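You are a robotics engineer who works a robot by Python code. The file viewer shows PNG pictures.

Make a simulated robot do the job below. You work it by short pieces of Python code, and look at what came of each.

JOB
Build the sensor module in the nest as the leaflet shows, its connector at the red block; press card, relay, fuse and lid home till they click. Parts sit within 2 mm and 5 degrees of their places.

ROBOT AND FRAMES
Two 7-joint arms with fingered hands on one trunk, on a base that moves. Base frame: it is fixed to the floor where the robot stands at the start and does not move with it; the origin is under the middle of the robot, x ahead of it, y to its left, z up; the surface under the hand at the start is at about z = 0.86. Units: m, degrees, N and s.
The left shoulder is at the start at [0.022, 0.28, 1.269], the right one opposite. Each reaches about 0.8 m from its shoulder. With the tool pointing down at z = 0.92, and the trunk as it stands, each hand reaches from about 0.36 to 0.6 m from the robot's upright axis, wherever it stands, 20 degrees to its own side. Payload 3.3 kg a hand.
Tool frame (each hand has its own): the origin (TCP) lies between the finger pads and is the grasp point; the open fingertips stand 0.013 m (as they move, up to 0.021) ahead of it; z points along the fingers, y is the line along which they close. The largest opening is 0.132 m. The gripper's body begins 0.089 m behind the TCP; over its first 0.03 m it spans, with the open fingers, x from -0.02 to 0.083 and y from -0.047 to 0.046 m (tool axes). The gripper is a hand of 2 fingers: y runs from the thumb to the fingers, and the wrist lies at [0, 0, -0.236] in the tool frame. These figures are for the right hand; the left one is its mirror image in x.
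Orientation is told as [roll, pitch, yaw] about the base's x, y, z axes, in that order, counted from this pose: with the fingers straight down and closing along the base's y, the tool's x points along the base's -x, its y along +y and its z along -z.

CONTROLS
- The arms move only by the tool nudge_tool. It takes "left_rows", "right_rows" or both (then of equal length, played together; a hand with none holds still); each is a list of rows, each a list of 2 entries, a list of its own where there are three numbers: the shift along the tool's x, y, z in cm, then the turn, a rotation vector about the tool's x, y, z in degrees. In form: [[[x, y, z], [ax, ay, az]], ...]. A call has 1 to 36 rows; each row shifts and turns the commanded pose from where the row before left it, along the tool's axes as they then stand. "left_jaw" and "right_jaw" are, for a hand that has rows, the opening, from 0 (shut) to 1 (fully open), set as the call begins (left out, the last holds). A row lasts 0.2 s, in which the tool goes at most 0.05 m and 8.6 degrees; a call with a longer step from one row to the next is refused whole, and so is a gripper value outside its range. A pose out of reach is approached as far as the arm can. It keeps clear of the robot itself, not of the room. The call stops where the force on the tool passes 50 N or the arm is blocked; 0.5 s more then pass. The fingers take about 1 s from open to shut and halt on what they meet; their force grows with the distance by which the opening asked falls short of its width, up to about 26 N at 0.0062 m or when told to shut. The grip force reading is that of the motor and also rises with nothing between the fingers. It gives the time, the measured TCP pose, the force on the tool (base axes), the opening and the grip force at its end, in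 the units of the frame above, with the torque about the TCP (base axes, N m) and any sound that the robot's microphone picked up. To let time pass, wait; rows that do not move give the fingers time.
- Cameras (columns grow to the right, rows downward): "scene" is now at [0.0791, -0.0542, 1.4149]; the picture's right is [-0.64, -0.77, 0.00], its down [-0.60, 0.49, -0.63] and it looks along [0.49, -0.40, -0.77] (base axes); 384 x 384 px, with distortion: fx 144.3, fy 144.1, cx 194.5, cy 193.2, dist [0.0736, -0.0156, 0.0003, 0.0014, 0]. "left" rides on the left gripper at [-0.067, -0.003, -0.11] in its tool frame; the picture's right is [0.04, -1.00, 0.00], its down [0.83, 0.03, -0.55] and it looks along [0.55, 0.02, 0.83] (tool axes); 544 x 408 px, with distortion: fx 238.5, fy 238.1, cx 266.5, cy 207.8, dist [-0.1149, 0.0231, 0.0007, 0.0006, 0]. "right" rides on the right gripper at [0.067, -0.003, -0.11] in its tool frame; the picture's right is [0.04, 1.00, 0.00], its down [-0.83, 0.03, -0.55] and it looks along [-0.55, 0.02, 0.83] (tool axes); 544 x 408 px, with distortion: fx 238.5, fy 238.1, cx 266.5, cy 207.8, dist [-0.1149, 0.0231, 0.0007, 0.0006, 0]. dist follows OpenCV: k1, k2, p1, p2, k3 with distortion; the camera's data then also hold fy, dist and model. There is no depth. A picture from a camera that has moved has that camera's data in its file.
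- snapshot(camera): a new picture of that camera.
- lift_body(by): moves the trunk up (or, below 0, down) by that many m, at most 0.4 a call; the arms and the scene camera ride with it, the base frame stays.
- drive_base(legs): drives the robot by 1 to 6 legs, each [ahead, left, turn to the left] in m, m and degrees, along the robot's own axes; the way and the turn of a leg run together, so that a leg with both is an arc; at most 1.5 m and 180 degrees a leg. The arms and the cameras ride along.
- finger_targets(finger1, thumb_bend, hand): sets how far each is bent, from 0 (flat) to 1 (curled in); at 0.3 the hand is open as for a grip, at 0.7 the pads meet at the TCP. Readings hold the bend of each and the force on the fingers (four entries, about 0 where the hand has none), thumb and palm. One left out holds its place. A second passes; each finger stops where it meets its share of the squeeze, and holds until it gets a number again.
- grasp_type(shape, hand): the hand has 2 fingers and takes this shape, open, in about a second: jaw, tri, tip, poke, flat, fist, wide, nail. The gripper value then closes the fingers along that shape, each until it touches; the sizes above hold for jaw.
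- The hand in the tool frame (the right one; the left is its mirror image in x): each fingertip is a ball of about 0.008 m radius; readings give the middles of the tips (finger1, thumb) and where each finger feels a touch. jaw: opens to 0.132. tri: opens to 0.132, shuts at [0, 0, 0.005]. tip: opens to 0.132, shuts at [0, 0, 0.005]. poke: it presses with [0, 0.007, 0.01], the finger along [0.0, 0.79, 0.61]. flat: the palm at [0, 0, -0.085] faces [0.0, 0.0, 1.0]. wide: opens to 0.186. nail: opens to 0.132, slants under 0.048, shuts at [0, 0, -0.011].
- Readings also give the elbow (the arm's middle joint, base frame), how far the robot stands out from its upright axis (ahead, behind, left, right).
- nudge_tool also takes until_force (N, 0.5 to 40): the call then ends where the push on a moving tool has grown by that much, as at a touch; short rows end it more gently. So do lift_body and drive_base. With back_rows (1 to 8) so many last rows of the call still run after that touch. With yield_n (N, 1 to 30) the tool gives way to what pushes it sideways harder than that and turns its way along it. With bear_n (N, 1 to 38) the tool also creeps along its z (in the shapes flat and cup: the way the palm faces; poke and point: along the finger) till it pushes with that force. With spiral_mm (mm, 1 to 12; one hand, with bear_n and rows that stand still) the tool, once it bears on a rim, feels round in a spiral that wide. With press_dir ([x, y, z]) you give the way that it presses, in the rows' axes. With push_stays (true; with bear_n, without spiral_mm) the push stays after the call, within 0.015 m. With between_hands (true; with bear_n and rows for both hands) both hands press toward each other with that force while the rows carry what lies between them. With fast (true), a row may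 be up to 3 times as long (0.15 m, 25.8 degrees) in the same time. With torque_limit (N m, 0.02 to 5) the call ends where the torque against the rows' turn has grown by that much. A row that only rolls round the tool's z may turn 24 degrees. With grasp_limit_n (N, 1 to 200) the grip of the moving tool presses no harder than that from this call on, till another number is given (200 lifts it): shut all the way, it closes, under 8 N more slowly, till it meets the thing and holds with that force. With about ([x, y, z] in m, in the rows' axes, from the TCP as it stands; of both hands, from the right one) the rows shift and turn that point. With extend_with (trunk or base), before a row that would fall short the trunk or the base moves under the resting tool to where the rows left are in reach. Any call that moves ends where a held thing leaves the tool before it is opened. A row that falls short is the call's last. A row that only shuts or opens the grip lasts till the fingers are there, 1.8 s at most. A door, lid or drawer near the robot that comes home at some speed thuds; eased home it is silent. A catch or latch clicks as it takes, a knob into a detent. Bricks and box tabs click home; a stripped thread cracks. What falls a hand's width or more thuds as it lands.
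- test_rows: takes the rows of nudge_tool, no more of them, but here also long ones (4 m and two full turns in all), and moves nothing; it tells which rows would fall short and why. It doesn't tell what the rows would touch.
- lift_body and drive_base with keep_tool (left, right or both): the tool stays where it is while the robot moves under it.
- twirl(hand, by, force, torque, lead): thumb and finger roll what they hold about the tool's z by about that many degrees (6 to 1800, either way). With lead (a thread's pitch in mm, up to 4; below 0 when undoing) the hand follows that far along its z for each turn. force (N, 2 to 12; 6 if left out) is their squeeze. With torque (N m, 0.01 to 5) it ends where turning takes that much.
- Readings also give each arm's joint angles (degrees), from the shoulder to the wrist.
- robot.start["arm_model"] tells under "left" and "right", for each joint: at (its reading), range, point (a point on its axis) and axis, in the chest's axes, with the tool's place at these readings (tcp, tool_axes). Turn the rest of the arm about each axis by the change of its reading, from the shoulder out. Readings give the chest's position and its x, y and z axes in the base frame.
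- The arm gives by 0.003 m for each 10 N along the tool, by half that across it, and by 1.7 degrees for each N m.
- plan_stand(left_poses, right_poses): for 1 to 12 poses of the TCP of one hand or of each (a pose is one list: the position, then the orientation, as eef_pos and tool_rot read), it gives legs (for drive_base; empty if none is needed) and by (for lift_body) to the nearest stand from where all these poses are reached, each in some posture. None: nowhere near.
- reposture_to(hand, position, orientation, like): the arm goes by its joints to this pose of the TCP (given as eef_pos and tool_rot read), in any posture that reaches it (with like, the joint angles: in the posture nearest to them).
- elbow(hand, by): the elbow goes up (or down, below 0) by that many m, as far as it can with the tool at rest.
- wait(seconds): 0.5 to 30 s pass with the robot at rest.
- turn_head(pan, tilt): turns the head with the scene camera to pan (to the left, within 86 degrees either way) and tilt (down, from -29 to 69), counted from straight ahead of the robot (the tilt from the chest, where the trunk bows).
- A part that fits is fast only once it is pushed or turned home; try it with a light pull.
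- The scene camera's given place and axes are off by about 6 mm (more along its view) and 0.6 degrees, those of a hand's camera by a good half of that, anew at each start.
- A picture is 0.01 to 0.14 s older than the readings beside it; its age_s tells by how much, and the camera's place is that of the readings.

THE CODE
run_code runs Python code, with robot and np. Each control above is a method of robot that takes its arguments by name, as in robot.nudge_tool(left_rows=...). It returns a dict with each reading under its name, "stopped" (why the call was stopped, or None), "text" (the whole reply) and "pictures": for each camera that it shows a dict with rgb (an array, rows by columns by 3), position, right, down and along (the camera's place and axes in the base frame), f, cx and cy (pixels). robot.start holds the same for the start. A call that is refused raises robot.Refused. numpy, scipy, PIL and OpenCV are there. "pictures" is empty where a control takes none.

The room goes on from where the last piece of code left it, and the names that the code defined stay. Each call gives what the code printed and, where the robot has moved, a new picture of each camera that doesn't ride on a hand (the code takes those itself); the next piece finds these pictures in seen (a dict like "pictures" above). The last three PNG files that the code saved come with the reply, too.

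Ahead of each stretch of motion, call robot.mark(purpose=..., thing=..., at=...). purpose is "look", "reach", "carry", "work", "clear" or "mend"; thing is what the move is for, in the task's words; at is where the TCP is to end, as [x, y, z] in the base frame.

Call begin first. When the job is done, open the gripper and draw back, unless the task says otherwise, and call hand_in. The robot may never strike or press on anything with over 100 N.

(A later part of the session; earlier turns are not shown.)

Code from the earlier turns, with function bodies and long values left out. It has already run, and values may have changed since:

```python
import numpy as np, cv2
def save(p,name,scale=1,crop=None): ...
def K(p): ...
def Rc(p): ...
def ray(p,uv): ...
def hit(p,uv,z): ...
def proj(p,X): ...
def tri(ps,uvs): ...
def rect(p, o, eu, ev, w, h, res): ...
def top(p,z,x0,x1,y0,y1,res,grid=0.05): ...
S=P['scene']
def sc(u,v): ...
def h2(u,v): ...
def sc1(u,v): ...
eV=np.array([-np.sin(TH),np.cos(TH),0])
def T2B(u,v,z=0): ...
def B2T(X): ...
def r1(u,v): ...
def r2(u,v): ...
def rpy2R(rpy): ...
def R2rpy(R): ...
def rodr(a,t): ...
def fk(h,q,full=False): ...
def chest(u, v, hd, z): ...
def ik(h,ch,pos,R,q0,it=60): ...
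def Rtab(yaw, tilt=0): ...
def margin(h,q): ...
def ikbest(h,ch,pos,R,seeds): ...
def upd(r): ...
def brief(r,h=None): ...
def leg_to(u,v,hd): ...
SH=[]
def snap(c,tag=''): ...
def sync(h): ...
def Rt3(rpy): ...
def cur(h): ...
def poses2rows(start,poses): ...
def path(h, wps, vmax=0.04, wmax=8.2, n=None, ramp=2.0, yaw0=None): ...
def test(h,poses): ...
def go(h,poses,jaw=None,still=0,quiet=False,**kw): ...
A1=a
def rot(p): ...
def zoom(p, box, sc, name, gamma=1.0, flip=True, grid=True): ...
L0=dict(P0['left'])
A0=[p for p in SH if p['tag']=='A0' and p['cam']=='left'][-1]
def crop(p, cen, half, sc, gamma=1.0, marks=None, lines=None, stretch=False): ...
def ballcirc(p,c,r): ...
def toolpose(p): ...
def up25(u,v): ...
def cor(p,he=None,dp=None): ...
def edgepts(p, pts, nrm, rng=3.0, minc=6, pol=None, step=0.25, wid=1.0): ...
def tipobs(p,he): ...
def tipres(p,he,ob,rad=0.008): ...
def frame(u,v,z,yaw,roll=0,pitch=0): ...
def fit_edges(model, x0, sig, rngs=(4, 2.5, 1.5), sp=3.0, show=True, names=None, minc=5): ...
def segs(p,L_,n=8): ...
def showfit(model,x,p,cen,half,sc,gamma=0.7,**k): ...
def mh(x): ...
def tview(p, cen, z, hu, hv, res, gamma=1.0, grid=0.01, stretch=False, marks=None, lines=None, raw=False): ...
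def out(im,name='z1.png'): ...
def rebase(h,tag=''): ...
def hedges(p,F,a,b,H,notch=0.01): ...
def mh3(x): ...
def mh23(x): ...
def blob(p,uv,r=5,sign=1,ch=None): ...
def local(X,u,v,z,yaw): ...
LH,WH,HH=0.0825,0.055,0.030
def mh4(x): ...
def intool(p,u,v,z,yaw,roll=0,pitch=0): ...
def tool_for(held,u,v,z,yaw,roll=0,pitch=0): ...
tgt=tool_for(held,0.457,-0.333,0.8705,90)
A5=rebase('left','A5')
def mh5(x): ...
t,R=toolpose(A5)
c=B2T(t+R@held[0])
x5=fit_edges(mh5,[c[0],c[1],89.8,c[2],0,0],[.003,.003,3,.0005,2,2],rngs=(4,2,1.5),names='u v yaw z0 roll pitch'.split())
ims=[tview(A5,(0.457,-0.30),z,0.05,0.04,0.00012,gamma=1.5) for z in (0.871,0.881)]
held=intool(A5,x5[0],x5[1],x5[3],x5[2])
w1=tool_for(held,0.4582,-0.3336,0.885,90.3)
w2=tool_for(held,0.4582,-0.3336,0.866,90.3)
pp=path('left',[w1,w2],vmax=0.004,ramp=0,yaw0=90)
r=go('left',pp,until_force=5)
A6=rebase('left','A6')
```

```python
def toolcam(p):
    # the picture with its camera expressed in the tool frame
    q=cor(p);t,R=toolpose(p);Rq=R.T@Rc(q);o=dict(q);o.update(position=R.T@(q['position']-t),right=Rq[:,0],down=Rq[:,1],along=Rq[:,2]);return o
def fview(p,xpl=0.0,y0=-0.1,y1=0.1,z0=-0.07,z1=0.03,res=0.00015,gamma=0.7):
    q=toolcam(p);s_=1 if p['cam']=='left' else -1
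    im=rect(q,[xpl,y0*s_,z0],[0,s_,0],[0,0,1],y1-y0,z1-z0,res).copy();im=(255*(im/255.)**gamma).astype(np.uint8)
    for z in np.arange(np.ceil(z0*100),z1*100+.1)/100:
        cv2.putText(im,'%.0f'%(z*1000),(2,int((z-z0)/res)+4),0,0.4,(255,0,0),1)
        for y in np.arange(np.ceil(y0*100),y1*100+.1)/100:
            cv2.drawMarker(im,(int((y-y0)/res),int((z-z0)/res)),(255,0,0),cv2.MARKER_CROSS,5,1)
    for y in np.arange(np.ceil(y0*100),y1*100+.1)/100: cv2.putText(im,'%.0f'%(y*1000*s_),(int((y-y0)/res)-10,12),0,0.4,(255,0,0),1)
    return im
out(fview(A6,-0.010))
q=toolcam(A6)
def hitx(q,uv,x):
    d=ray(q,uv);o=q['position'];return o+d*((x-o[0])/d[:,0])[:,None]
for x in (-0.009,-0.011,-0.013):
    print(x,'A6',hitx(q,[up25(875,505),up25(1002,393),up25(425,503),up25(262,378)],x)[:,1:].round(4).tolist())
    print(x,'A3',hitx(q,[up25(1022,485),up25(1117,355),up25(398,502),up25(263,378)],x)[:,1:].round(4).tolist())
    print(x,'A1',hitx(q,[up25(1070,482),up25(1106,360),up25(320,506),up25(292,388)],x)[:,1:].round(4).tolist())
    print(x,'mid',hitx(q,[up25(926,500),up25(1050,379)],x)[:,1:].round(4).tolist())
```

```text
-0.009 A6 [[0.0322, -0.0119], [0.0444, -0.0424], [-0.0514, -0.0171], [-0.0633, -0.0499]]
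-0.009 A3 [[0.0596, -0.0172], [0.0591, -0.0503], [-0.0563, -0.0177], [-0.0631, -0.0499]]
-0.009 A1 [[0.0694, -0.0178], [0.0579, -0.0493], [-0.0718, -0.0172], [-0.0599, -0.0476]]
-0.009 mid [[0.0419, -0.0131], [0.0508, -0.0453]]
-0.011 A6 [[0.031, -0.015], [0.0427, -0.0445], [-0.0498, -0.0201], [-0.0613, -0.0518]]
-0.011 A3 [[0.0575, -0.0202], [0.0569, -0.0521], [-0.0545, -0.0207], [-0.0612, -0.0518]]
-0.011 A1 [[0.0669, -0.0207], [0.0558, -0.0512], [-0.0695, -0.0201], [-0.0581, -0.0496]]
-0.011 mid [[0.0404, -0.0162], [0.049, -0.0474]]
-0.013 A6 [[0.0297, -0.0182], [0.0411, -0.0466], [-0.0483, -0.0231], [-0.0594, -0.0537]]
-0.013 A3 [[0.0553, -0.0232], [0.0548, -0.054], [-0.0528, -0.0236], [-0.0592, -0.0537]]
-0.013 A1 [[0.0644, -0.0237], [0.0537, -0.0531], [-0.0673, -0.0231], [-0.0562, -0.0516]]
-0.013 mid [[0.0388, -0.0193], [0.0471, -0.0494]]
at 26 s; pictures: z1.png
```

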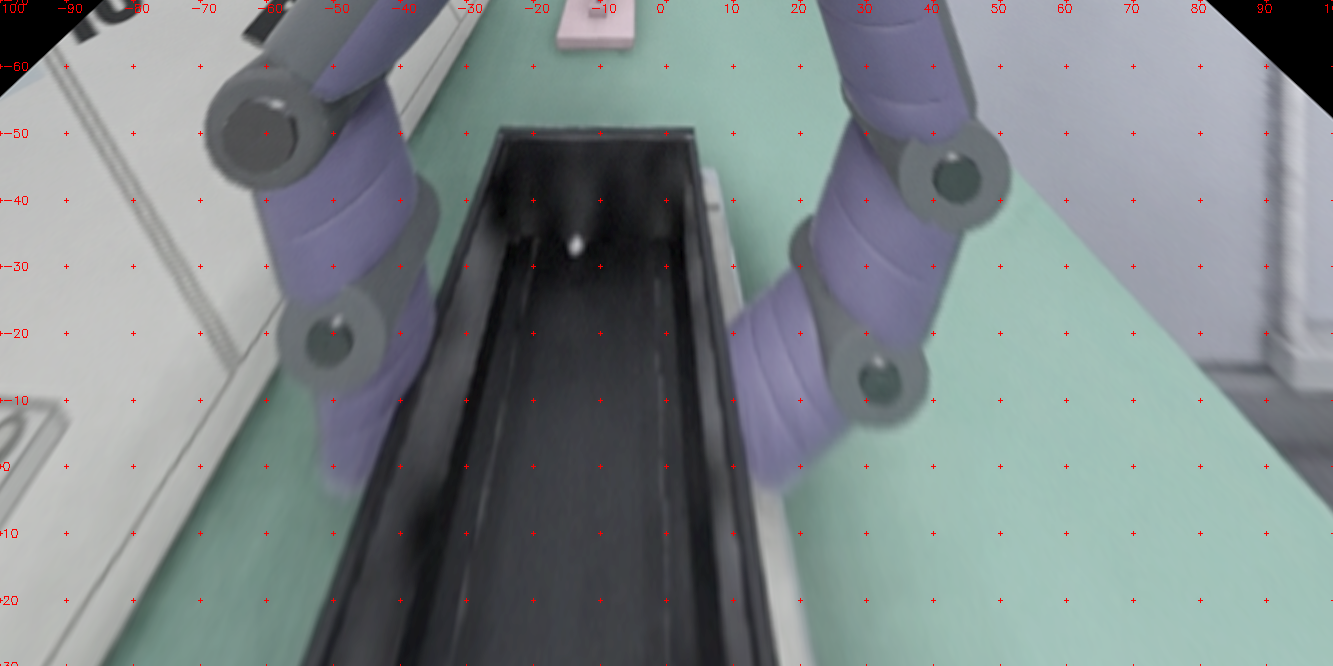

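```python
c=cur('left')
ims=[tview(p,(0.44,-0.035),0.876,0.035,0.05,0.00015,gamma=0.8) for p in (A1,A0,L0)]
ims.append(tview(A0,(0.44,-0.035),0.89,0.035,0.05,0.00015,gamma=0.8))
out(np.vstack([np.hstack(ims[:2]),np.hstack(ims[2:])]))
for wp in ([[c[0],c[1],0.94,90],[0.44,-0.2,0.965,90],[0.445,-0.035,0.95,90]],[[c[0],c[1],0.94,90],[0.44,-0.2,0.965,90],[0.445,-0.035,0.95,90],[0.44,-0.015,0.89,90]]):
    test('left',path('left',wp,yaw0=90))
```

```text
11 left hand would fall short: row 10 (row 10: joint 3, 4 at its end (1 is at the shoulder); short by 0.019 m and 0.0 degrees; another posture of the arm reaches the last pose; with extend_with the robot looks for a place from which the rows are in reach)
left fingertips at the last pose, as now bent (base frame): [[0.402, -0.148, 0.945], [0.464, -0.166, 0.946]]
13 left hand would fall short: row 10 (row 10: joint 3, 4 at its end (1 is at the shoulder); short by 0.013 m and 0.0 degrees; another posture of the arm reaches the last pose; with extend_with the robot looks for a place from which the rows are in reach)
left fingertips at the last pose, as now bent (base frame): [[0.403, -0.127, 0.885], [0.465, -0.145, 0.885]]
at 26 s; pictures: scene, z1.png
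```

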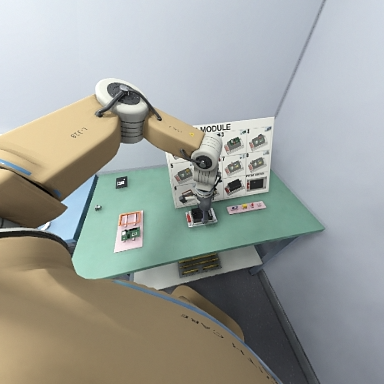

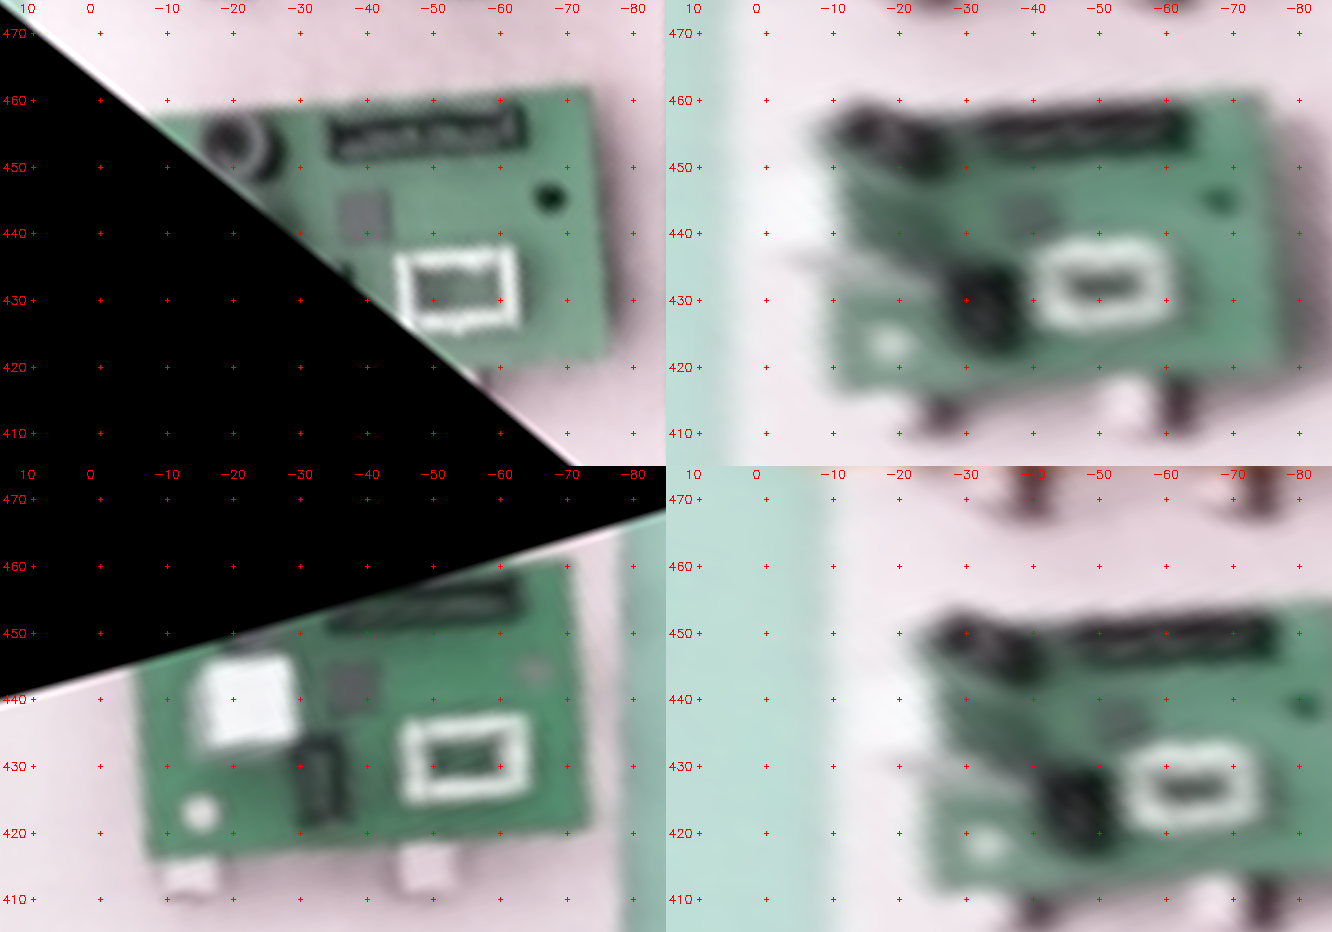

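```python
q=cor(A0)
for z in (0.2,0.25,0.3): print('shelf',z,B2T(hit(q,[h2(578,3),h2(328,296)],z)).round(3).tolist(), B2T(hit(cor(L0),[h2(416,143)],z)).round(3).tolist())
s1=[p for p in SH if p['cam']=='scene'][0];S['cam']='scene'
X,e=tri([S,q],[(474/3,840/3),h2(326,295)]);print('shelf corner',B2T(X),e)
tl=[('board',(0.437,-0.019,0.895),93),('boardup',(0.44,-0.03,0.95),93),('nest',(0.458,-0.312,0.90),90),('nestup',(0.458,-0.312,0.95),90)]
tr=[('card',(0.462,-0.505,0.885),-90),('pipe',(0.462,-0.625,0.89),-90),('pipeup',(0.462,-0.625,0.95),-90),('nest',(0.473,-0.315,0.90),-90),('nestup',(0.473,-0.315,0.95),-90)]
sL=[[110,40,-110,100,-60,20,40],[-30,115,10,80,-50,20,40]];sR=[[-15,133,24,127,-64,33,60],[110,20,-110,90,-60,20,-40],[110,20,110,90,60,20,-40],[20,60,0,90,0,-20,0]]
for st in [(0.026,-0.195,-42.4,1.34),(0.026,-0.195,-28,1.27),(0.05,-0.25,-10,1.22),(0.07,-0.28,-5,1.22),(0.07,-0.28,-5,1.27),(0.03,-0.15,5,1.27)]:
    ch=chest(*st);print(st)
    for h,tt,sd in (('left',tl,sL),('right',tr,sR)):
        for k,t,yaw in tt:
            b=ikbest(h,ch,T2B(*t),Rtab(yaw),sd)
            if b[0]>-30: print('  ',h,k,round(b[0]),b[1].round(),B2T(b[2]).round(2))
```

```text
shelf 0.2 [[0.344, -0.648, 0.2], [0.347, 0.172, 0.2]] [[0.243, 0.29, 0.2]]
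shelf 0.25 [[0.34, -0.639, 0.25], [0.344, 0.143, 0.25]] [[0.247, 0.28, 0.25]]
shelf 0.3 [[0.336, -0.631, 0.3], [0.34, 0.115, 0.3]] [[0.252, 0.269, 0.3]]
shelf corner [0.34671356 0.11544114 0.30284794] [np.float64(0.0024857648452797096), np.float64(0.0024857648452797218)]
(0.026, -0.195, -42.4, 1.34)
   left board 17 [ 33.  79. -68. 127. -67. -28.  -4.] [0.46 0.17 1.28]
   left boardup 8 [ 102.   78. -131.  136.  -66.  -20.    8.] [0.48 0.15 1.34]
   left nest 26 [  88.   18. -121.   84.  -58.    1.   19.] [ 0.49 -0.14  1.31]
   left nestup 24 [  97.   19. -123.   92.  -59.    5.   24.] [ 0.49 -0.14  1.36]
(0.026, -0.195, -28, 1.27)
   left board 18 [ 104.   56. -129.  125.  -63.   -9.    6.] [0.44 0.16 1.3 ]
   left boardup 14 [ 113.   55. -125.  129.  -70.   -0.   11.] [0.44 0.16 1.33]
   left nest 21 [  96.   -2. -122.   67.  -62.   17.   10.] [ 0.42 -0.13  1.28]
   left nestup 22 [ 104.   -1. -122.   73.  -62.   23.   14.] [ 0.41 -0.12  1.33]
   right card -6 [ 68. -21.  -9.  12.  -1. -80.  -5.] [ 0.19 -0.48  1.19]
   right pipe -23 [ 69.  -9.  -5.  15.  -9. -80.  -9.] [ 0.18 -0.53  1.19]
   right pipeup -15 [ 72. -10.  -3.  20.   0. -90. -17.] [ 0.19 -0.54  1.24]
(0.05, -0.25, -10, 1.22)
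   left board 20 [ 111.   41. -126.  117.  -64.    4.   -5.] [0.37 0.15 1.29]
   left boardup 19 [ 121.   38. -126.  118.  -65.   13.   -2.] [0.36 0.14 1.33]
   left nest 7 [  98.  -16. -112.   56.  -73.   20.   -6.] [ 0.37 -0.13  1.25]
   left nestup 7 [ 108.  -16. -116.   62.  -70.   30.   -1.] [ 0.36 -0.13  1.29]
   right pipe 6 [ 109.  -17.  139.   76.   51.   26. -161.] [ 0.31 -0.51  1.29]
   right pipeup 6 [ 117.  -17.  139.   79.   54.   32. -161.] [ 0.29 -0.51  1.33]
   right nest -25 [  43.  -21.  -36.   70.   22. -113.   11.] [ 0.24 -0.45  1.05]
   right nestup -21 [ 123.  -21. -145.   73.  -23.   43. -170.] [ 0.28 -0.45  1.34]
(0.07, -0.28, -5, 1.22)
   left board 21 [ 111.   40. -126.  116.  -63.    5.  -10.] [0.36 0.14 1.29]
   left boardup 20 [ 121.   38. -127.  118.  -64.   14.   -6.] [0.35 0.14 1.33]
   left nest 8 [  99.  -15. -110.   64.  -74.   16.   -5.] [ 0.38 -0.13  1.25]
   left nestup 9 [ 107.  -14. -110.   68.  -73.   24.   -2.] [ 0.37 -0.13  1.29]
   right pipe 4 [ 115.  -19.  142.   95.   45.   19. -168.] [ 0.34 -0.51  1.32]
   right pipeup 3 [ 124.  -19.  142.   98.   48.   26. -169.] [ 0.32 -0.5   1.36]
   right nest -10 [ 115.  -21. -140.   74.  -33.   35. -170.] [ 0.33 -0.46  1.31]
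   right nestup -7 [ 123.  -21. -140.   76.  -30.   42. -167.] [ 0.31 -0.46  1.35]
(0.07, -0.28, -5, 1.27)
   left board 22 [ 101.   39. -125.  112.  -61.   -2.  -13.] [0.37 0.14 1.3 ]
   left boardup 21 [ 112.   38. -126.  116.  -63.    6.   -8.] [0.36 0.14 1.34]
   left nest 7 [  88.  -16. -107.   57.  -75.    7.  -11.] [ 0.38 -0.13  1.25]
   left nestup 8 [  99.  -15. -110.   64.  -74.   16.   -5.] [ 0.38 -0.13  1.3 ]
   right card -21 [  23.   -6.  -10.   92.   -5. -113.   11.] [ 0.21 -0.55  1.01]
   right pipe 4 [ 106.  -19.  139.   90.   46.   14. -165.] [ 0.35 -0.51  1.32]
   right pipeup 4 [ 116.  -19.  142.   95.   46.   20. -168.] [ 0.34 -0.51  1.37]
   right nest -2 [  39.  -21.  -41.   67.   33. -111.    8.] [ 0.26 -0.46  1.08]
   right nestup -10 [ 115.  -21. -140.   74.  -33.   35. -170.] [ 0.33 -0.46  1.36]
(0.03, -0.15, 5, 1.27)
   left board 22 [  96.   -1. -121.   74.  -61.   14.  -15.] [0.32 0.13 1.29]
   left boardup 21 [ 105.   -2. -121.   77.  -62.   21.  -11.] [0.31 0.12 1.33]
   right card 10 [  97.  -13.  122.   89.   59.    7. -161.] [ 0.36 -0.36  1.29]
   right pipe 21 [  98.   56. -125.   74.  -63.   12.  114.] [ 0.28 -0.64  1.28]
   right pipeup 14 [ 111.   57. -130.   78.  -70.   15.  115.] [ 0.27 -0.65  1.31]
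   right nest -26 [  27.   -6.   -7.   90.   -6. -113.   20.] [ 0.23 -0.39  1.02]
at 26 s; pictures: none, as the robot has not moved
```

```python
tr=[('card',(0.462,-0.505,0.885),90),('pipe',(0.462,-0.625,0.89),90),('pipeup',(0.462,-0.625,0.95),90),('nest',(0.473,-0.315,0.90),90),('nestup',(0.473,-0.315,0.95),90),('nest0',(0.445,-0.33,0.90),0),('fuse0',(0.462,-0.59,0.89),0)]
sR=[[110,20,-110,90,-60,20,0],[-15,133,24,127,-64,33,60]]
for st in [(0.06,-0.28,-3,1.27),(0.03,-0.15,5,1.27),(0.03,-0.12,10,1.27),(0.03,-0.17,15,1.27),(0.04,-0.2,10,1.27),(0.04,-0.05,0,1.27)]:
    ch=chest(*st);print(st)
    for h,tt,sd in (('left',tl[2:3],sL),('right',tr,sR)):
        for k,t,yaw in tt:
            b=ikbest(h,ch,T2B(*t),Rtab(yaw),sd)
            print('  ',h,k,round(b[0]),b[1].round(),B2T(b[2]).round(2))
```

```text
(0.06, -0.28, -3, 1.27)
   left nest 2 [  90.  -21. -112.   48.  -73.   14.  -15.] [ 0.35 -0.14  1.26]
   right card 24 [  97.   18. -122.   87.  -60.    8.  -23.] [ 0.35 -0.64  1.29]
   right pipe 23 [  98.   35. -123.   87.  -61.    7.  -41.] [ 0.31 -0.72  1.29]
   right pipeup 19 [ 108.   36. -125.   92.  -65.   13.  -38.] [ 0.3  -0.73  1.33]
   right nest 5 [  92.  -18. -117.   51.  -69.   17.  -21.] [ 0.34 -0.46  1.26]
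   right nestup 7 [  99.  -16. -113.   56.  -73.   20.  -19.] [ 0.34 -0.47  1.3 ]
   right nest0 13 [  92.  -10. -112.   68.  -70.   10.   77.] [ 0.35 -0.5   1.27]
   right fuse0 23 [  98.   31. -123.   88.  -61.    7.   55.] [ 0.32 -0.7   1.29]
(0.03, -0.15, 5, 1.27)
   left nest -124 [  83.  -21. -102.   54.  -64.   -1.  -19.] [0.29 0.02 1.21]
   right card 22 [  98.   46. -124.   89.  -62.    6.  -43.] [ 0.31 -0.6   1.28]
   right pipe 21 [  98.   57. -125.   74.  -63.   12.  -66.] [ 0.28 -0.64  1.28]
   right pipeup 14 [ 110.   57. -129.   78.  -70.   15.  -65.] [ 0.27 -0.65  1.31]
   right nest 22 [ 100.   16. -125.   84.  -59.   12.  -16.] [ 0.37 -0.46  1.3 ]
   right nestup 21 [ 106.   17. -123.   88.  -63.   16.  -15.] [ 0.36 -0.47  1.33]
   right nest0 23 [ 100.   21. -122.   94.  -61.    6.   77.] [ 0.36 -0.49  1.3 ]
   right fuse0 20 [ 100.   54. -127.   80.  -62.   10.   32.] [ 0.28 -0.63  1.28]
(0.03, -0.12, 10, 1.27)
   left nest -167 [ 78. -21. -98.  55. -65.  -7. -25.] [0.27 0.07 1.18]
   right card 21 [ 100.   59. -125.   93.  -63.    3.  -47.] [ 0.31 -0.6   1.28]
   right pipe 19 [  99.   68. -125.   75.  -65.   10.  -72.] [ 0.27 -0.63  1.27]
   right pipeup 20 [-46. 126.   3.  86. -42.  27. -55.] [ 0.28 -0.6   1.37]
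   right nest 22 [ 101.   29. -125.   95.  -59.    7.  -15.] [ 0.38 -0.47  1.3 ]
   right nestup 20 [ 108.   30. -123.   99.  -64.   11.  -14.] [ 0.37 -0.47  1.34]
   right nest0 22 [ 102.   34. -125.  104.  -60.    2.   78.] [ 0.37 -0.49  1.3 ]
   right fuse0 19 [ 100.   67. -124.   82.  -65.    7.   25.] [ 0.28 -0.62  1.28]
(0.03, -0.17, 15, 1.27)
   left nest -153 [  81.  -21. -101.   59.  -63.   -3.  -25.] [0.25 0.04 1.19]
   right card 20 [ 102.   62. -127.  103.  -62.   -1.  -35.] [ 0.34 -0.63  1.28]
   right pipe 18 [ 104.   76. -126.   90.  -66.    3.  -61.] [ 0.29 -0.68  1.27]
   right pipeup 30 [-35. 117.   4.  98. -52.  17. -51.] [ 0.29 -0.66  1.36]
   right nest 23 [ 101.   29. -123.   98.  -61.    5.   -7.] [ 0.41 -0.48  1.3 ]
   right nestup 22 [ 110.   29. -125.  103.  -62.   11.   -4.] [ 0.4  -0.49  1.34]
   right nest0 23 [ 101.   32. -124.  107.  -61.    1.   88.] [ 0.41 -0.5   1.3 ]
   right fuse0 19 [ 104.   73. -128.   96.  -65.    2.   37.] [ 0.3  -0.67  1.28]
(0.04, -0.2, 10, 1.27)
   left nest -112 [  83.  -21. -102.   55.  -68.    0.  -23.] [ 0.29 -0.01  1.21]
   right card 21 [ 100.   49. -126.  101.  -61.    1.  -30.] [ 0.35 -0.64  1.29]
   right pipe 20 [ 102.   65. -126.   92.  -64.    4.  -54.] [ 0.3  -0.7   1.28]
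   right pipeup 20 [-46. 127.  13. 101. -47.  18. -42.] [ 0.3  -0.67  1.38]
   right nest 24 [  99.   16. -122.   90.  -60.    9.   -6.] [ 0.4  -0.48  1.3 ]
   right nestup 23 [ 108.   16. -123.   94.  -61.   15.   -3.] [ 0.39 -0.48  1.34]
   right nest0 23 [ 100.   20. -121.  100.  -61.    4.   88.] [ 0.4 -0.5  1.3]
   right fuse0 20 [ 101.   62. -125.   96.  -64.    2.   44.] [ 0.31 -0.69  1.28]
(0.04, -0.05, 0, 1.27)
   left nest -160 [ 75. -21. -89.  48. -64. -15. -25.] [0.31 0.1  1.18]
   right card 22 [  96.   47. -125.   72.  -62.   13.  -63.] [ 0.28 -0.53  1.28]
   right pipe 19 [  89.   44. -128.   35.  -64.   30.  -92.] [ 0.29 -0.52  1.25]
   right pipeup 14 [ 101.   46. -133.   43.  -70.   30.  -91.] [ 0.28 -0.53  1.29]
   right nest 23 [ 100.   25. -124.   84.  -60.   11.  -30.] [ 0.33 -0.43  1.3 ]
   right nestup 20 [ 108.   25. -127.   89.  -61.   16.  -27.] [ 0.33 -0.44  1.34]
   right nest0 22 [  99.   31. -122.   94.  -62.    6.   62.] [ 0.32 -0.46  1.3 ]
   right fuse0 20 [  94.   48. -127.   53.  -62.   22.    9.] [ 0.27 -0.53  1.27]
at 26 s; pictures: none, as the robot has not moved
```

```python
c=cur('left')
robot.mark(purpose='clear',thing='housing',at=T2B(c[0],c[1],0.935).round(3).tolist())
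r=go('left',[],jaw=0.72,still=3);print(r['left_fingertips'],r['left_finger forces'])
A7=snap('left','A7')
save(rot(A7),'l.png',2)
```

```text
t=27.1 stop=None
 left T[ 0.4429 -0.3329  0.9018] rpy[ 0.3  0.  90.3] F[-0.1  1.  -0.8] M[-0.03 -0.02 -0.02] w=0.0973 g=0.1 q=[  98.   17. -117.   92.  -65.    6.   28.]
  left_mean force: [-0.02, 0.2, 0.66]
  right_mean force: [0.18, 0.19, -0.04]
  left joints allow a turn about the tool's z of: [210.0, -150.0]
  cmd [ 0.4417 -0.3325  0.9031  0.1761 -0.007  90.2199]
[[-0.0003, 0.0545, 0.0044], [0.0005, -0.0558, 0.0052]] [0.0, 0.0, 0.1, 0.1, 0.0, 0.0]
at 27 s; pictures: scene, l.png
```

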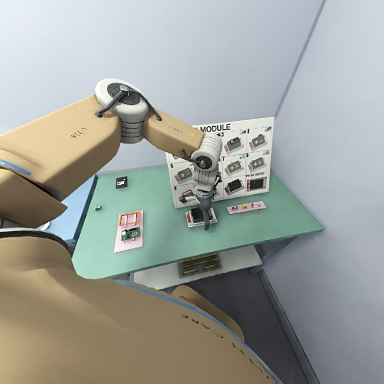

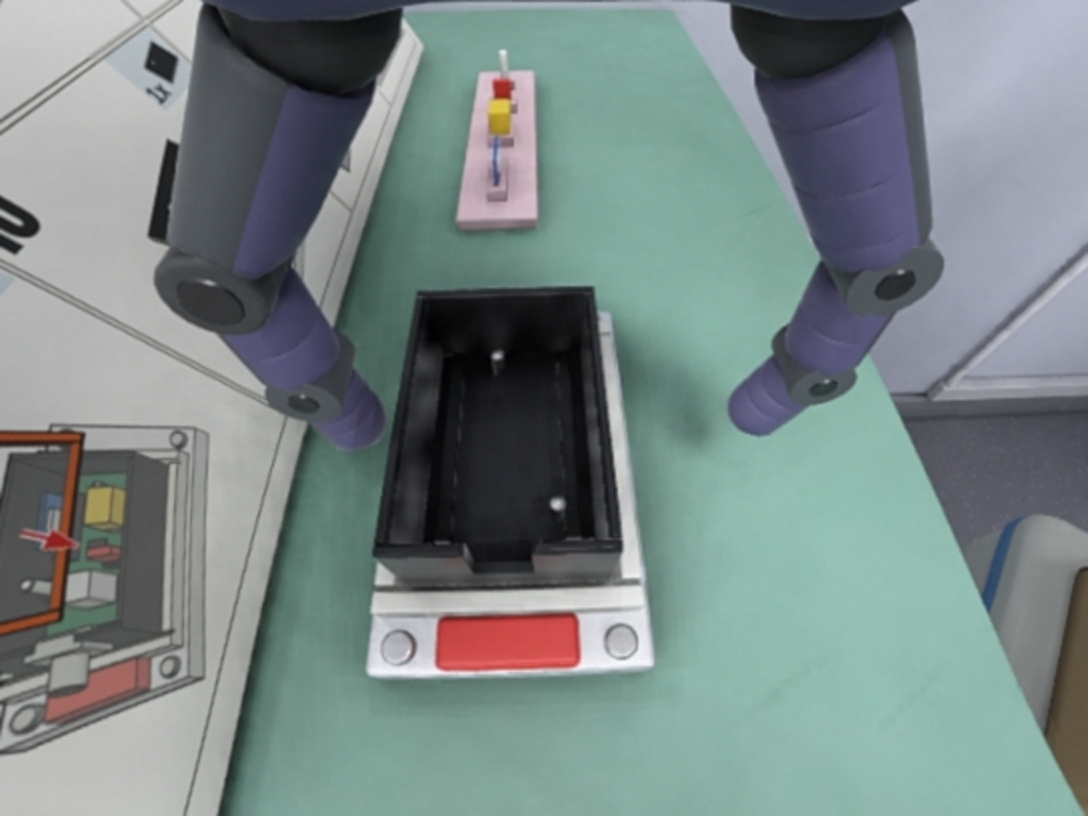

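```python
def fit_house(p,x0,sig=[.003,.003,2,.002,1,1],**k):
    def m(x):
        u,v,yaw,z0,roll,pitch=x;F=frame(u,v,z0,yaw,roll,pitch);return hedges(p,F,LH/2,WH/2,HH)
    return fit_edges(m,x0,sig,names='u v yaw z0 roll pitch'.split(),**k),m
x7,m7=fit_house(A7,[0.4578,-0.3336,90.3,0.8745,0,0])
x6,m6=fit_house(A6,[0.4578,-0.3336,90.3,0.8745,0,0])
c=cur('left')
robot.mark(purpose='reach',thing='board',at=T2B(0.437,-0.019,0.895).round(3).tolist())
pp=path('left',[[c[0]+0.001,c[1]+0.003,0.93,90],[0.455,-0.25,0.955,86],[0.467,-0.143,0.95,79]],yaw0=90);test('left',pp)
r=go('left',pp,jaw=0.35);print(r['left_fingertips'])
A8=rebase('left','A8')
lg=leg_to(0.026,-0.195,-28);print(lg)
r=upd(robot.drive_base(legs=[[0,0,lg[2]]]));brief(r)
sync('left');sync('right')
A9=rebase('left','A9')
save(rot(A8),'l0.png',2);save(rot(A9),'l.png',2.5)
```

```text
fit u=0.4573(0.0001) v=-0.3332(0.0001) yaw=90.0822(0.0787) z0=0.8754(0.0001) roll=0.2672(0.2960) pitch=-0.1704(0.1362) medres 0.11 n=162
fit u=0.4573(0.0001) v=-0.3332(0.0001) yaw=90.1249(0.0786) z0=0.8754(0.0001) roll=0.1736(0.3094) pitch=-0.1678(0.1372) medres 0.11 n=154
8 every row is in reach
left fingertips at the last pose, as now bent (base frame): [[0.361, -0.238, 0.945], [0.461, -0.288, 0.945]]
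t=29.1 stop=None
 left T[ 0.4661 -0.1421  0.948 ] rpy[-0.2  0.  78.9] F[-0.2 -0.1 -0.5] M[-0.01 -0.   -0.02] w=0.0458 g=0.2 q=[ 110.   55. -121.  131.  -72.   -1.   14.]
  left joints allow a turn about the tool's z of: [180.0, -160.0]
  cmd [ 0.467 -0.143  0.95   0.     0.    79.   ]
[[0.0002, 0.0311, 0.0044], [-0.0003, -0.0325, 0.0046]]
  act [0.4653, -0.1434, 0.9483, -0.1034, -0.1252, 78.9814] diff mm/deg [-1.7, -0.4, -1.7, -0.1, -0.1, -0.0]
[-6.784058500324779e-06, 6.114761080271433e-05, 14.399999999999999]
t=30.5 stop=None
 left T[ 0.4405 -0.0361  0.9494] rpy[-0.1 -0.2 93.5] F[ 0.  -0.4  0.1] M[ 0.01 -0.02  0.01] w=0.0461 g=0.1 q=[ 110.   55. -121.  131.  -72.   -1.   14.]
 right T[ 0.1021 -0.6716  1.1056] rpy[  0.1   0.1 -28.2] F[-0.1 -0.9  0.5] M[-0.01  0.03 -0.01] w=0.1321 g=0.0 q=[-16. 133.  24. 127. -64.  33.  60.]
  act [0.4392, -0.0353, 0.9481, -0.2143, -0.1847, 93.5097] diff mm/deg [-1.3, 0.8, -1.3, -0.1, 0.0, 0.0]
at 30 s; pictures: scene, l0.png, l.png
```

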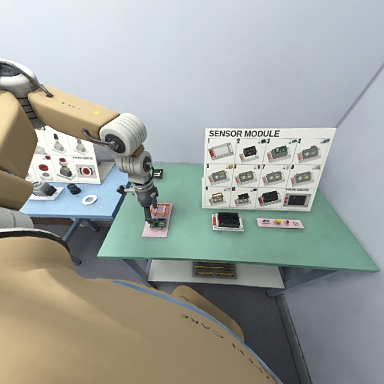

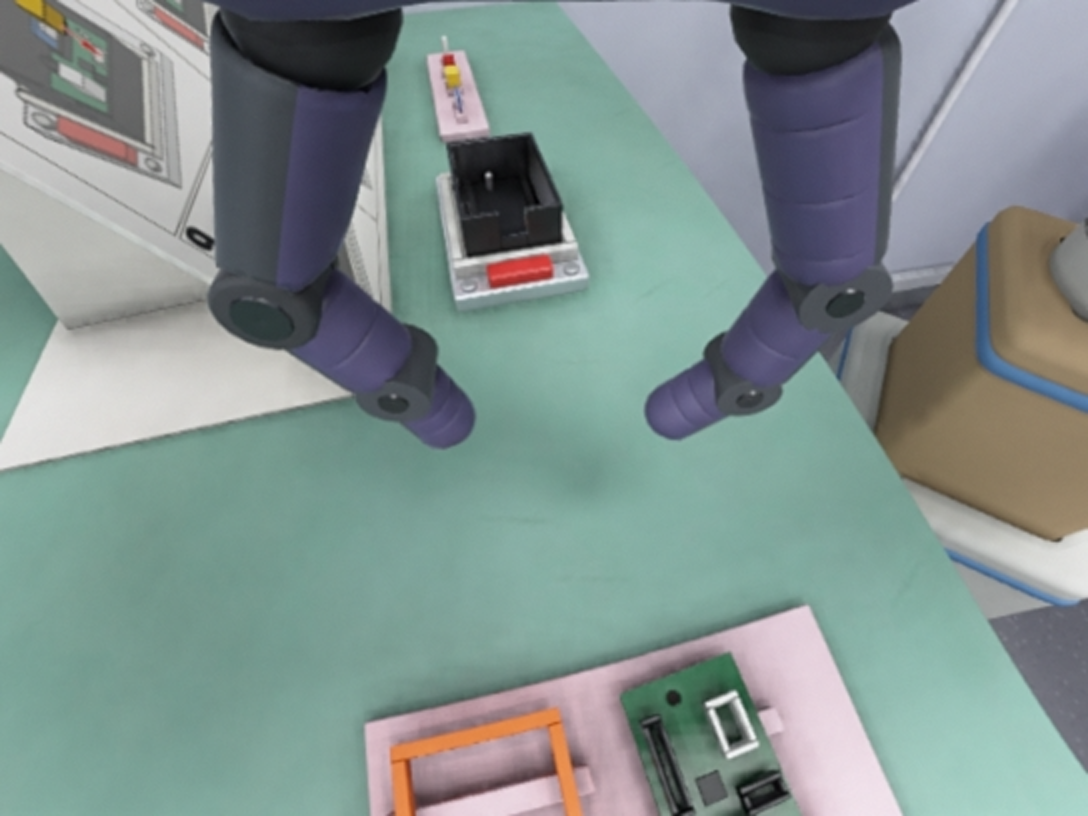

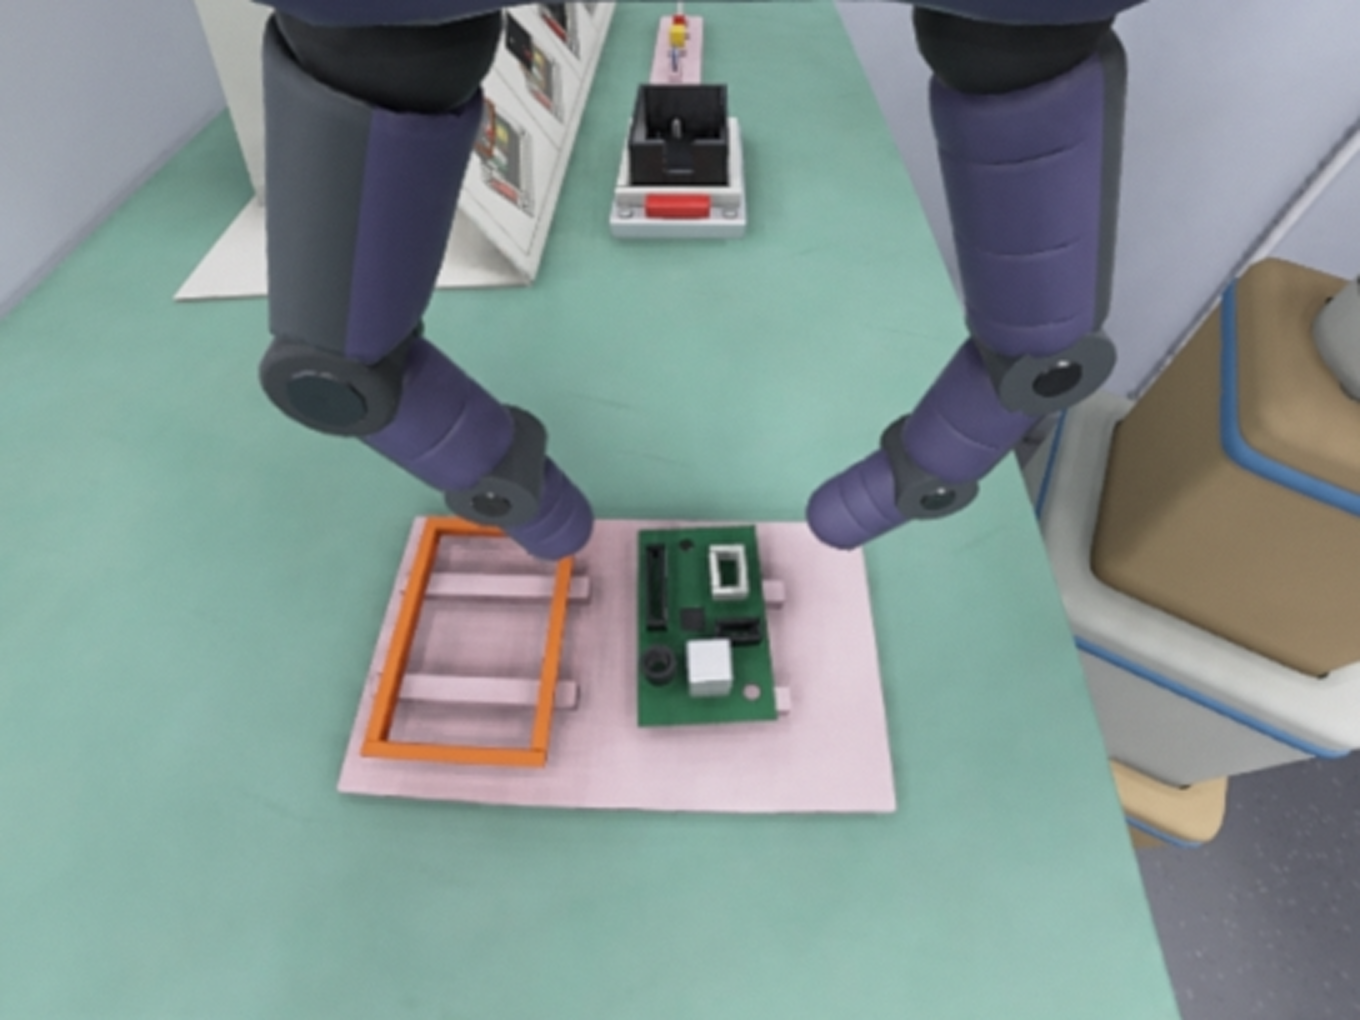

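```python
im9,b9=crop(A9,up25(705,625),(36,48),11,gamma=0.75)
im8,b8=crop(A8,(543-710/2,407-735/2),(50,48),11,gamma=0.75)
out(im9,'z1.png');out(im8,'z2.png')
imh,bh=crop(A8,(543-510/2,407-215/2),(45,55),10,gamma=0.6);out(imh,'z3.png')
```

```text
at 30 s; pictures: z1.png, z2.png, z3.png
```

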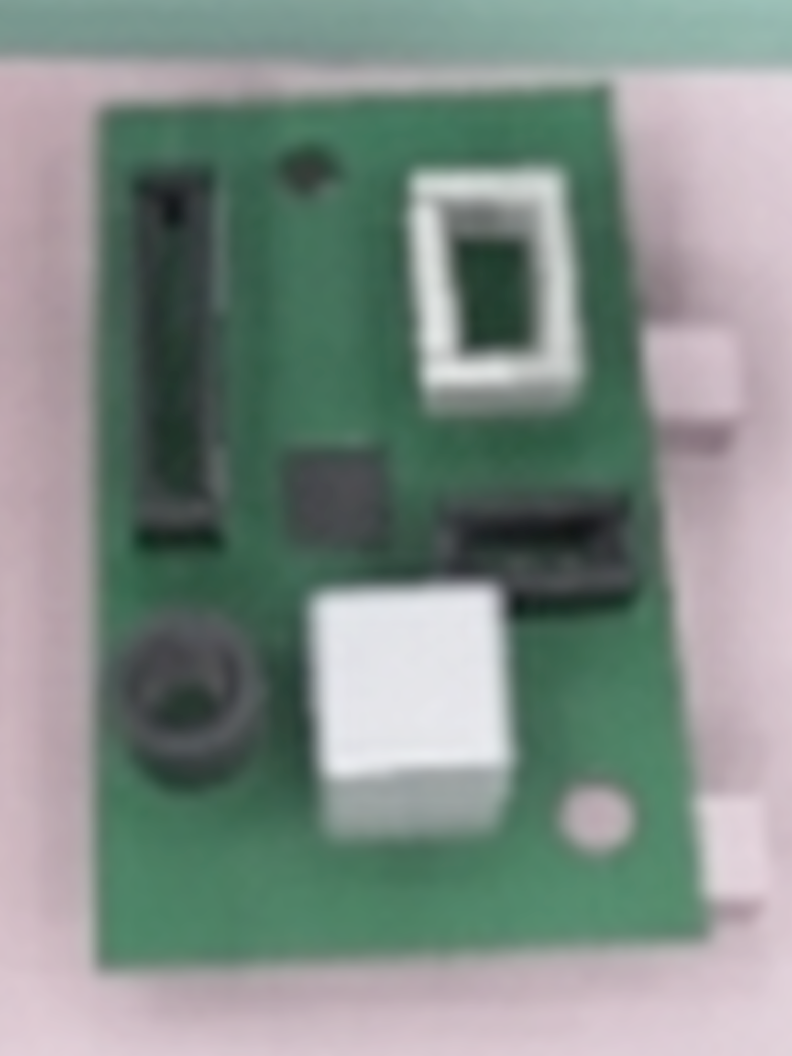

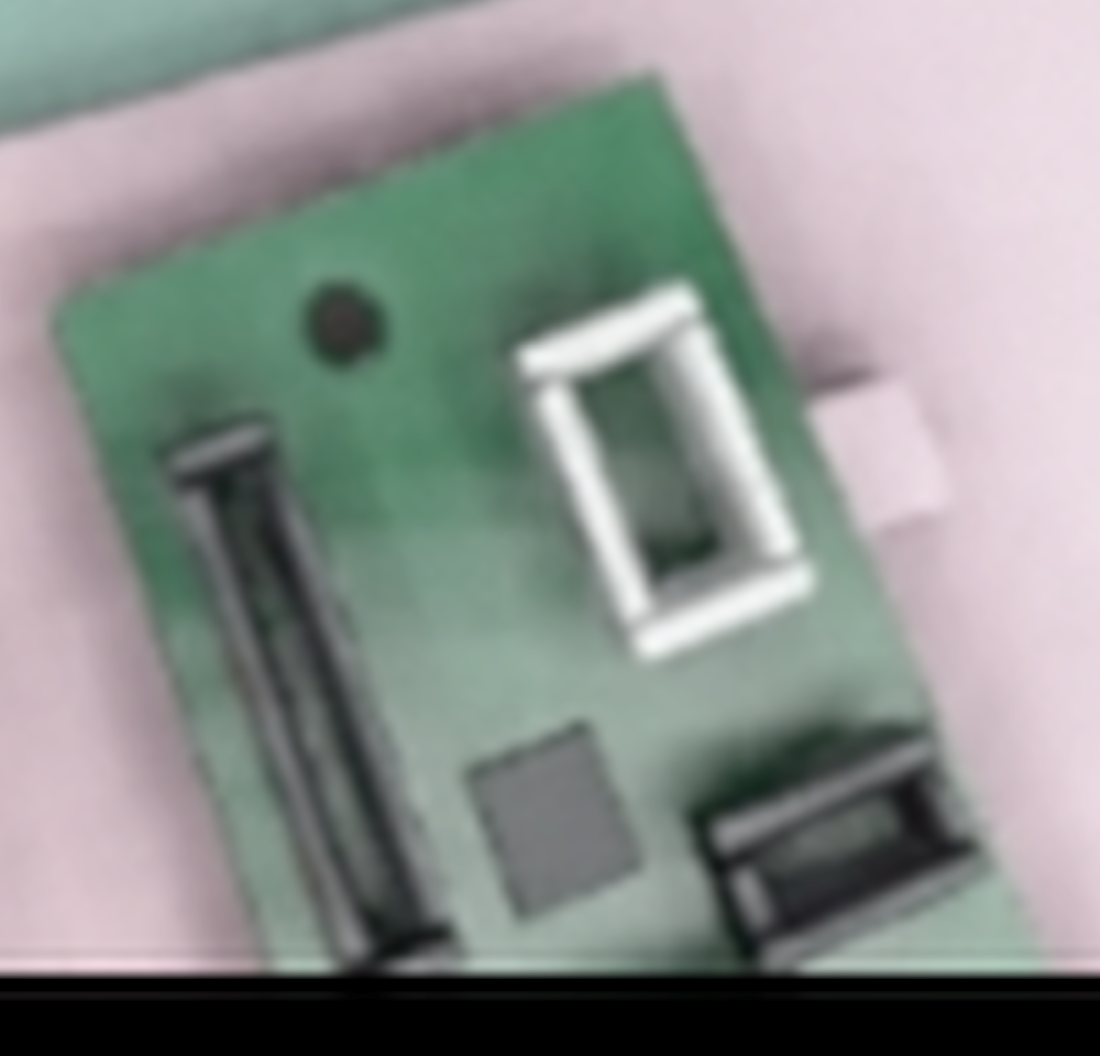

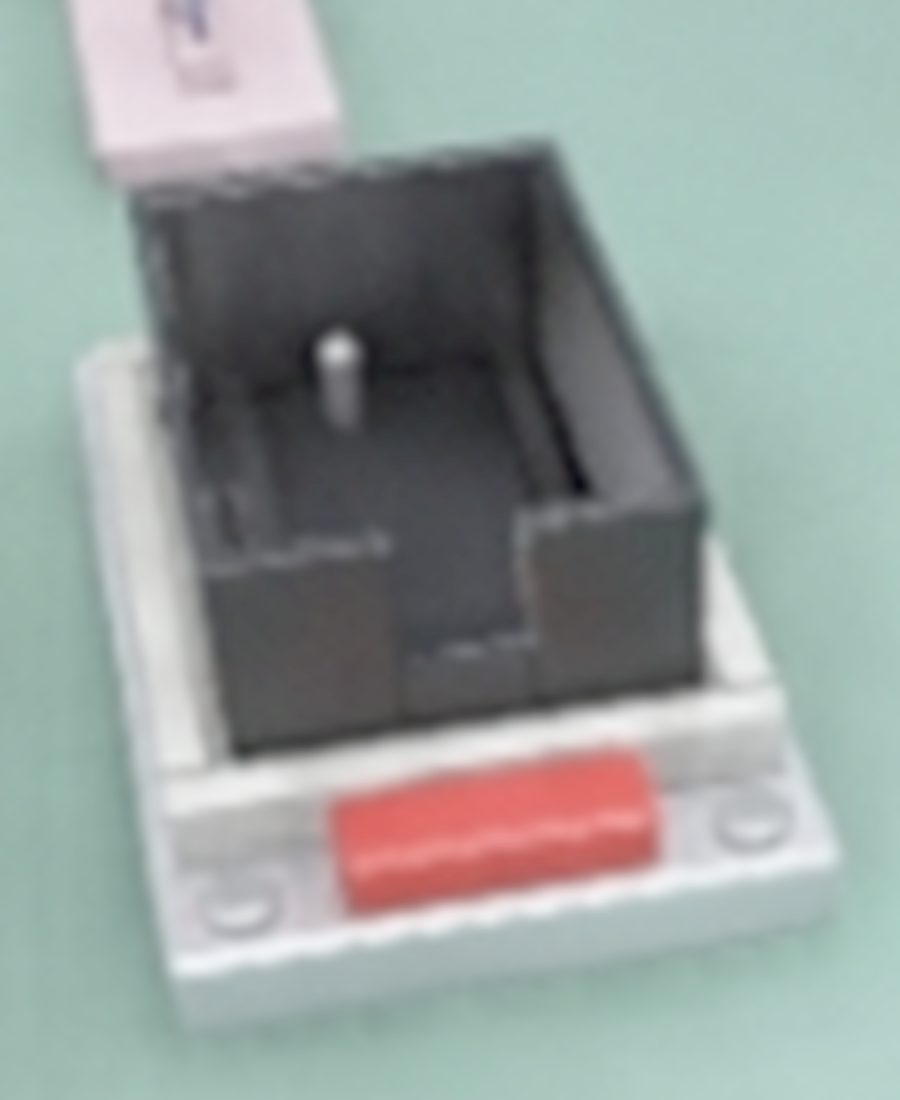

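```python
q9,q8=cor(A9),cor(A8)
pr={'bc1':((100,103),(48,312)),'bc2':((611,86),(660,68)),'hole':((308,170),(344,324)),'r1':((410,172),(512,352)),'r2':((564,167),(690,280)),'r3':((580,376),(818,585)),'r4':((420,384),(643,662)),
'c1':((283,450),(465,772)),'c2':((385,446),(586,718)),'c4':((287,548),(520,920)),'s1':((136,172),(165,460)),'s2':((213,168),(268,418)),'f1':((440,497),(705,828)),'f2':((630,492),(935,735)),'bar':((738,325),(900,375))}
for k,(a_,b_) in pr.items():
    X,e=tri([q9,q8],[b9(*a_),b8(*b_)]);print(k,B2T(X).round(4),round(e[0],4))
def hitpl(q,uv,p0,n):
    d=ray(q,uv);o=q['position'];return o+d*(((p0-o)@n)/(d@n))[:,None]
# housing's left face seen in A8
def mh8(x):
    u,v,yaw,z0=x;F=frame(u,v,z0,yaw);a,b,H=LH/2,WH/2,HH
    return [(A8,F([-a,-b,H]),F([-a,b,H])),(A8,F([-a,b,H]),F([a,b,H])),(A8,F([a,b,H]),F([a,b,0.012])),(A8,F([a,-b,H]),F([a,-b,0.012])),(A8,F([-a,-b,H]),F([-a*.5,-b,H]))]
x8=fit_edges(mh8,[0.4573,-0.3332,90.1,0.875],[.003,.001,.5,.003],names='u v yaw z0'.split())
pf=T2B(0,x8[1]+LH/2,0)
print('face',B2T(hitpl(q8,[bh(205,572),bh(708,502),bh(388,545),bh(522,520),bh(400,662),bh(538,642),bh(235,757),bh(700,682)],pf,eV)).round(4))
print('plate',B2T(hitpl(q8,[bh(178,970),bh(190,1030),bh(838,855),bh(832,915)],T2B(0,x8[1]+0.063,0),eV)).round(4))
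X,e=tri([q8,cor(A7)],[bh(338,350),blob(A7,(543-497/2,407-355/2),4)]);print('pin',B2T(X),e)
print('pin base',B2T(hitpl(q8,[bh(338,328),bh(345,425)],X,eV)))
```

```text
bc1 [ 0.4616 -0.0729  0.8731] 0.0
bc2 [ 0.42   -0.0762  0.8723] 0.0006
hole [ 0.4445 -0.0676  0.8726] 0.0003
r1 [ 0.4366 -0.0639  0.8792] 0.0002
r2 [ 0.4248 -0.0647  0.8791] 0.0003
r3 [ 0.4238 -0.0474  0.8789] 0.0004
r4 [ 0.4353 -0.0466  0.879 ] 0.0006
c1 [ 0.4456 -0.0433  0.8736] 0.0003
c2 [ 0.4379 -0.0439  0.8735] 0.0005
c4 [ 0.445  -0.0356  0.8737] 0.0003
s1 [ 0.4578 -0.0638  0.8783] 0.0
s2 [ 0.4516 -0.0643  0.8785] 0.0003
f1 [ 0.4342 -0.0379  0.8781] 0.0002
f2 [ 0.4204 -0.0385  0.8789] 0.0005
bar [ 0.4111 -0.0554  0.8709] 0.0001
fit u=0.4557(0.0003) v=-0.3352(0.0015) yaw=90.1615(0.3141) z0=0.8742(0.0008) medres 0.14 n=37
face [[ 0.4818 -0.2939  0.9041]
 [ 0.4281 -0.2939  0.9038]
 [ 0.4625 -0.2939  0.904 ]
 [ 0.4482 -0.2939  0.9047]
 [ 0.4626 -0.2939  0.889 ]
 [ 0.4472 -0.2939  0.8889]
 [ 0.4821 -0.2939  0.8797]
 [ 0.4288 -0.2939  0.8801]]
plate [[ 0.4925 -0.2722  0.8699]
 [ 0.4927 -0.2722  0.8605]
 [ 0.4179 -0.2722  0.8708]
 [ 0.4181 -0.2722  0.8617]]
pin [ 0.46053926 -0.36182426  0.88723694] [np.float64(0.000746577097952508), np.float64(0.0007465770979524348)]
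pin base [[ 0.45952331 -0.36182426  0.88990321]
 [ 0.46007332 -0.36182426  0.87609389]]
at 30 s; pictures: none, as the robot has not moved
```

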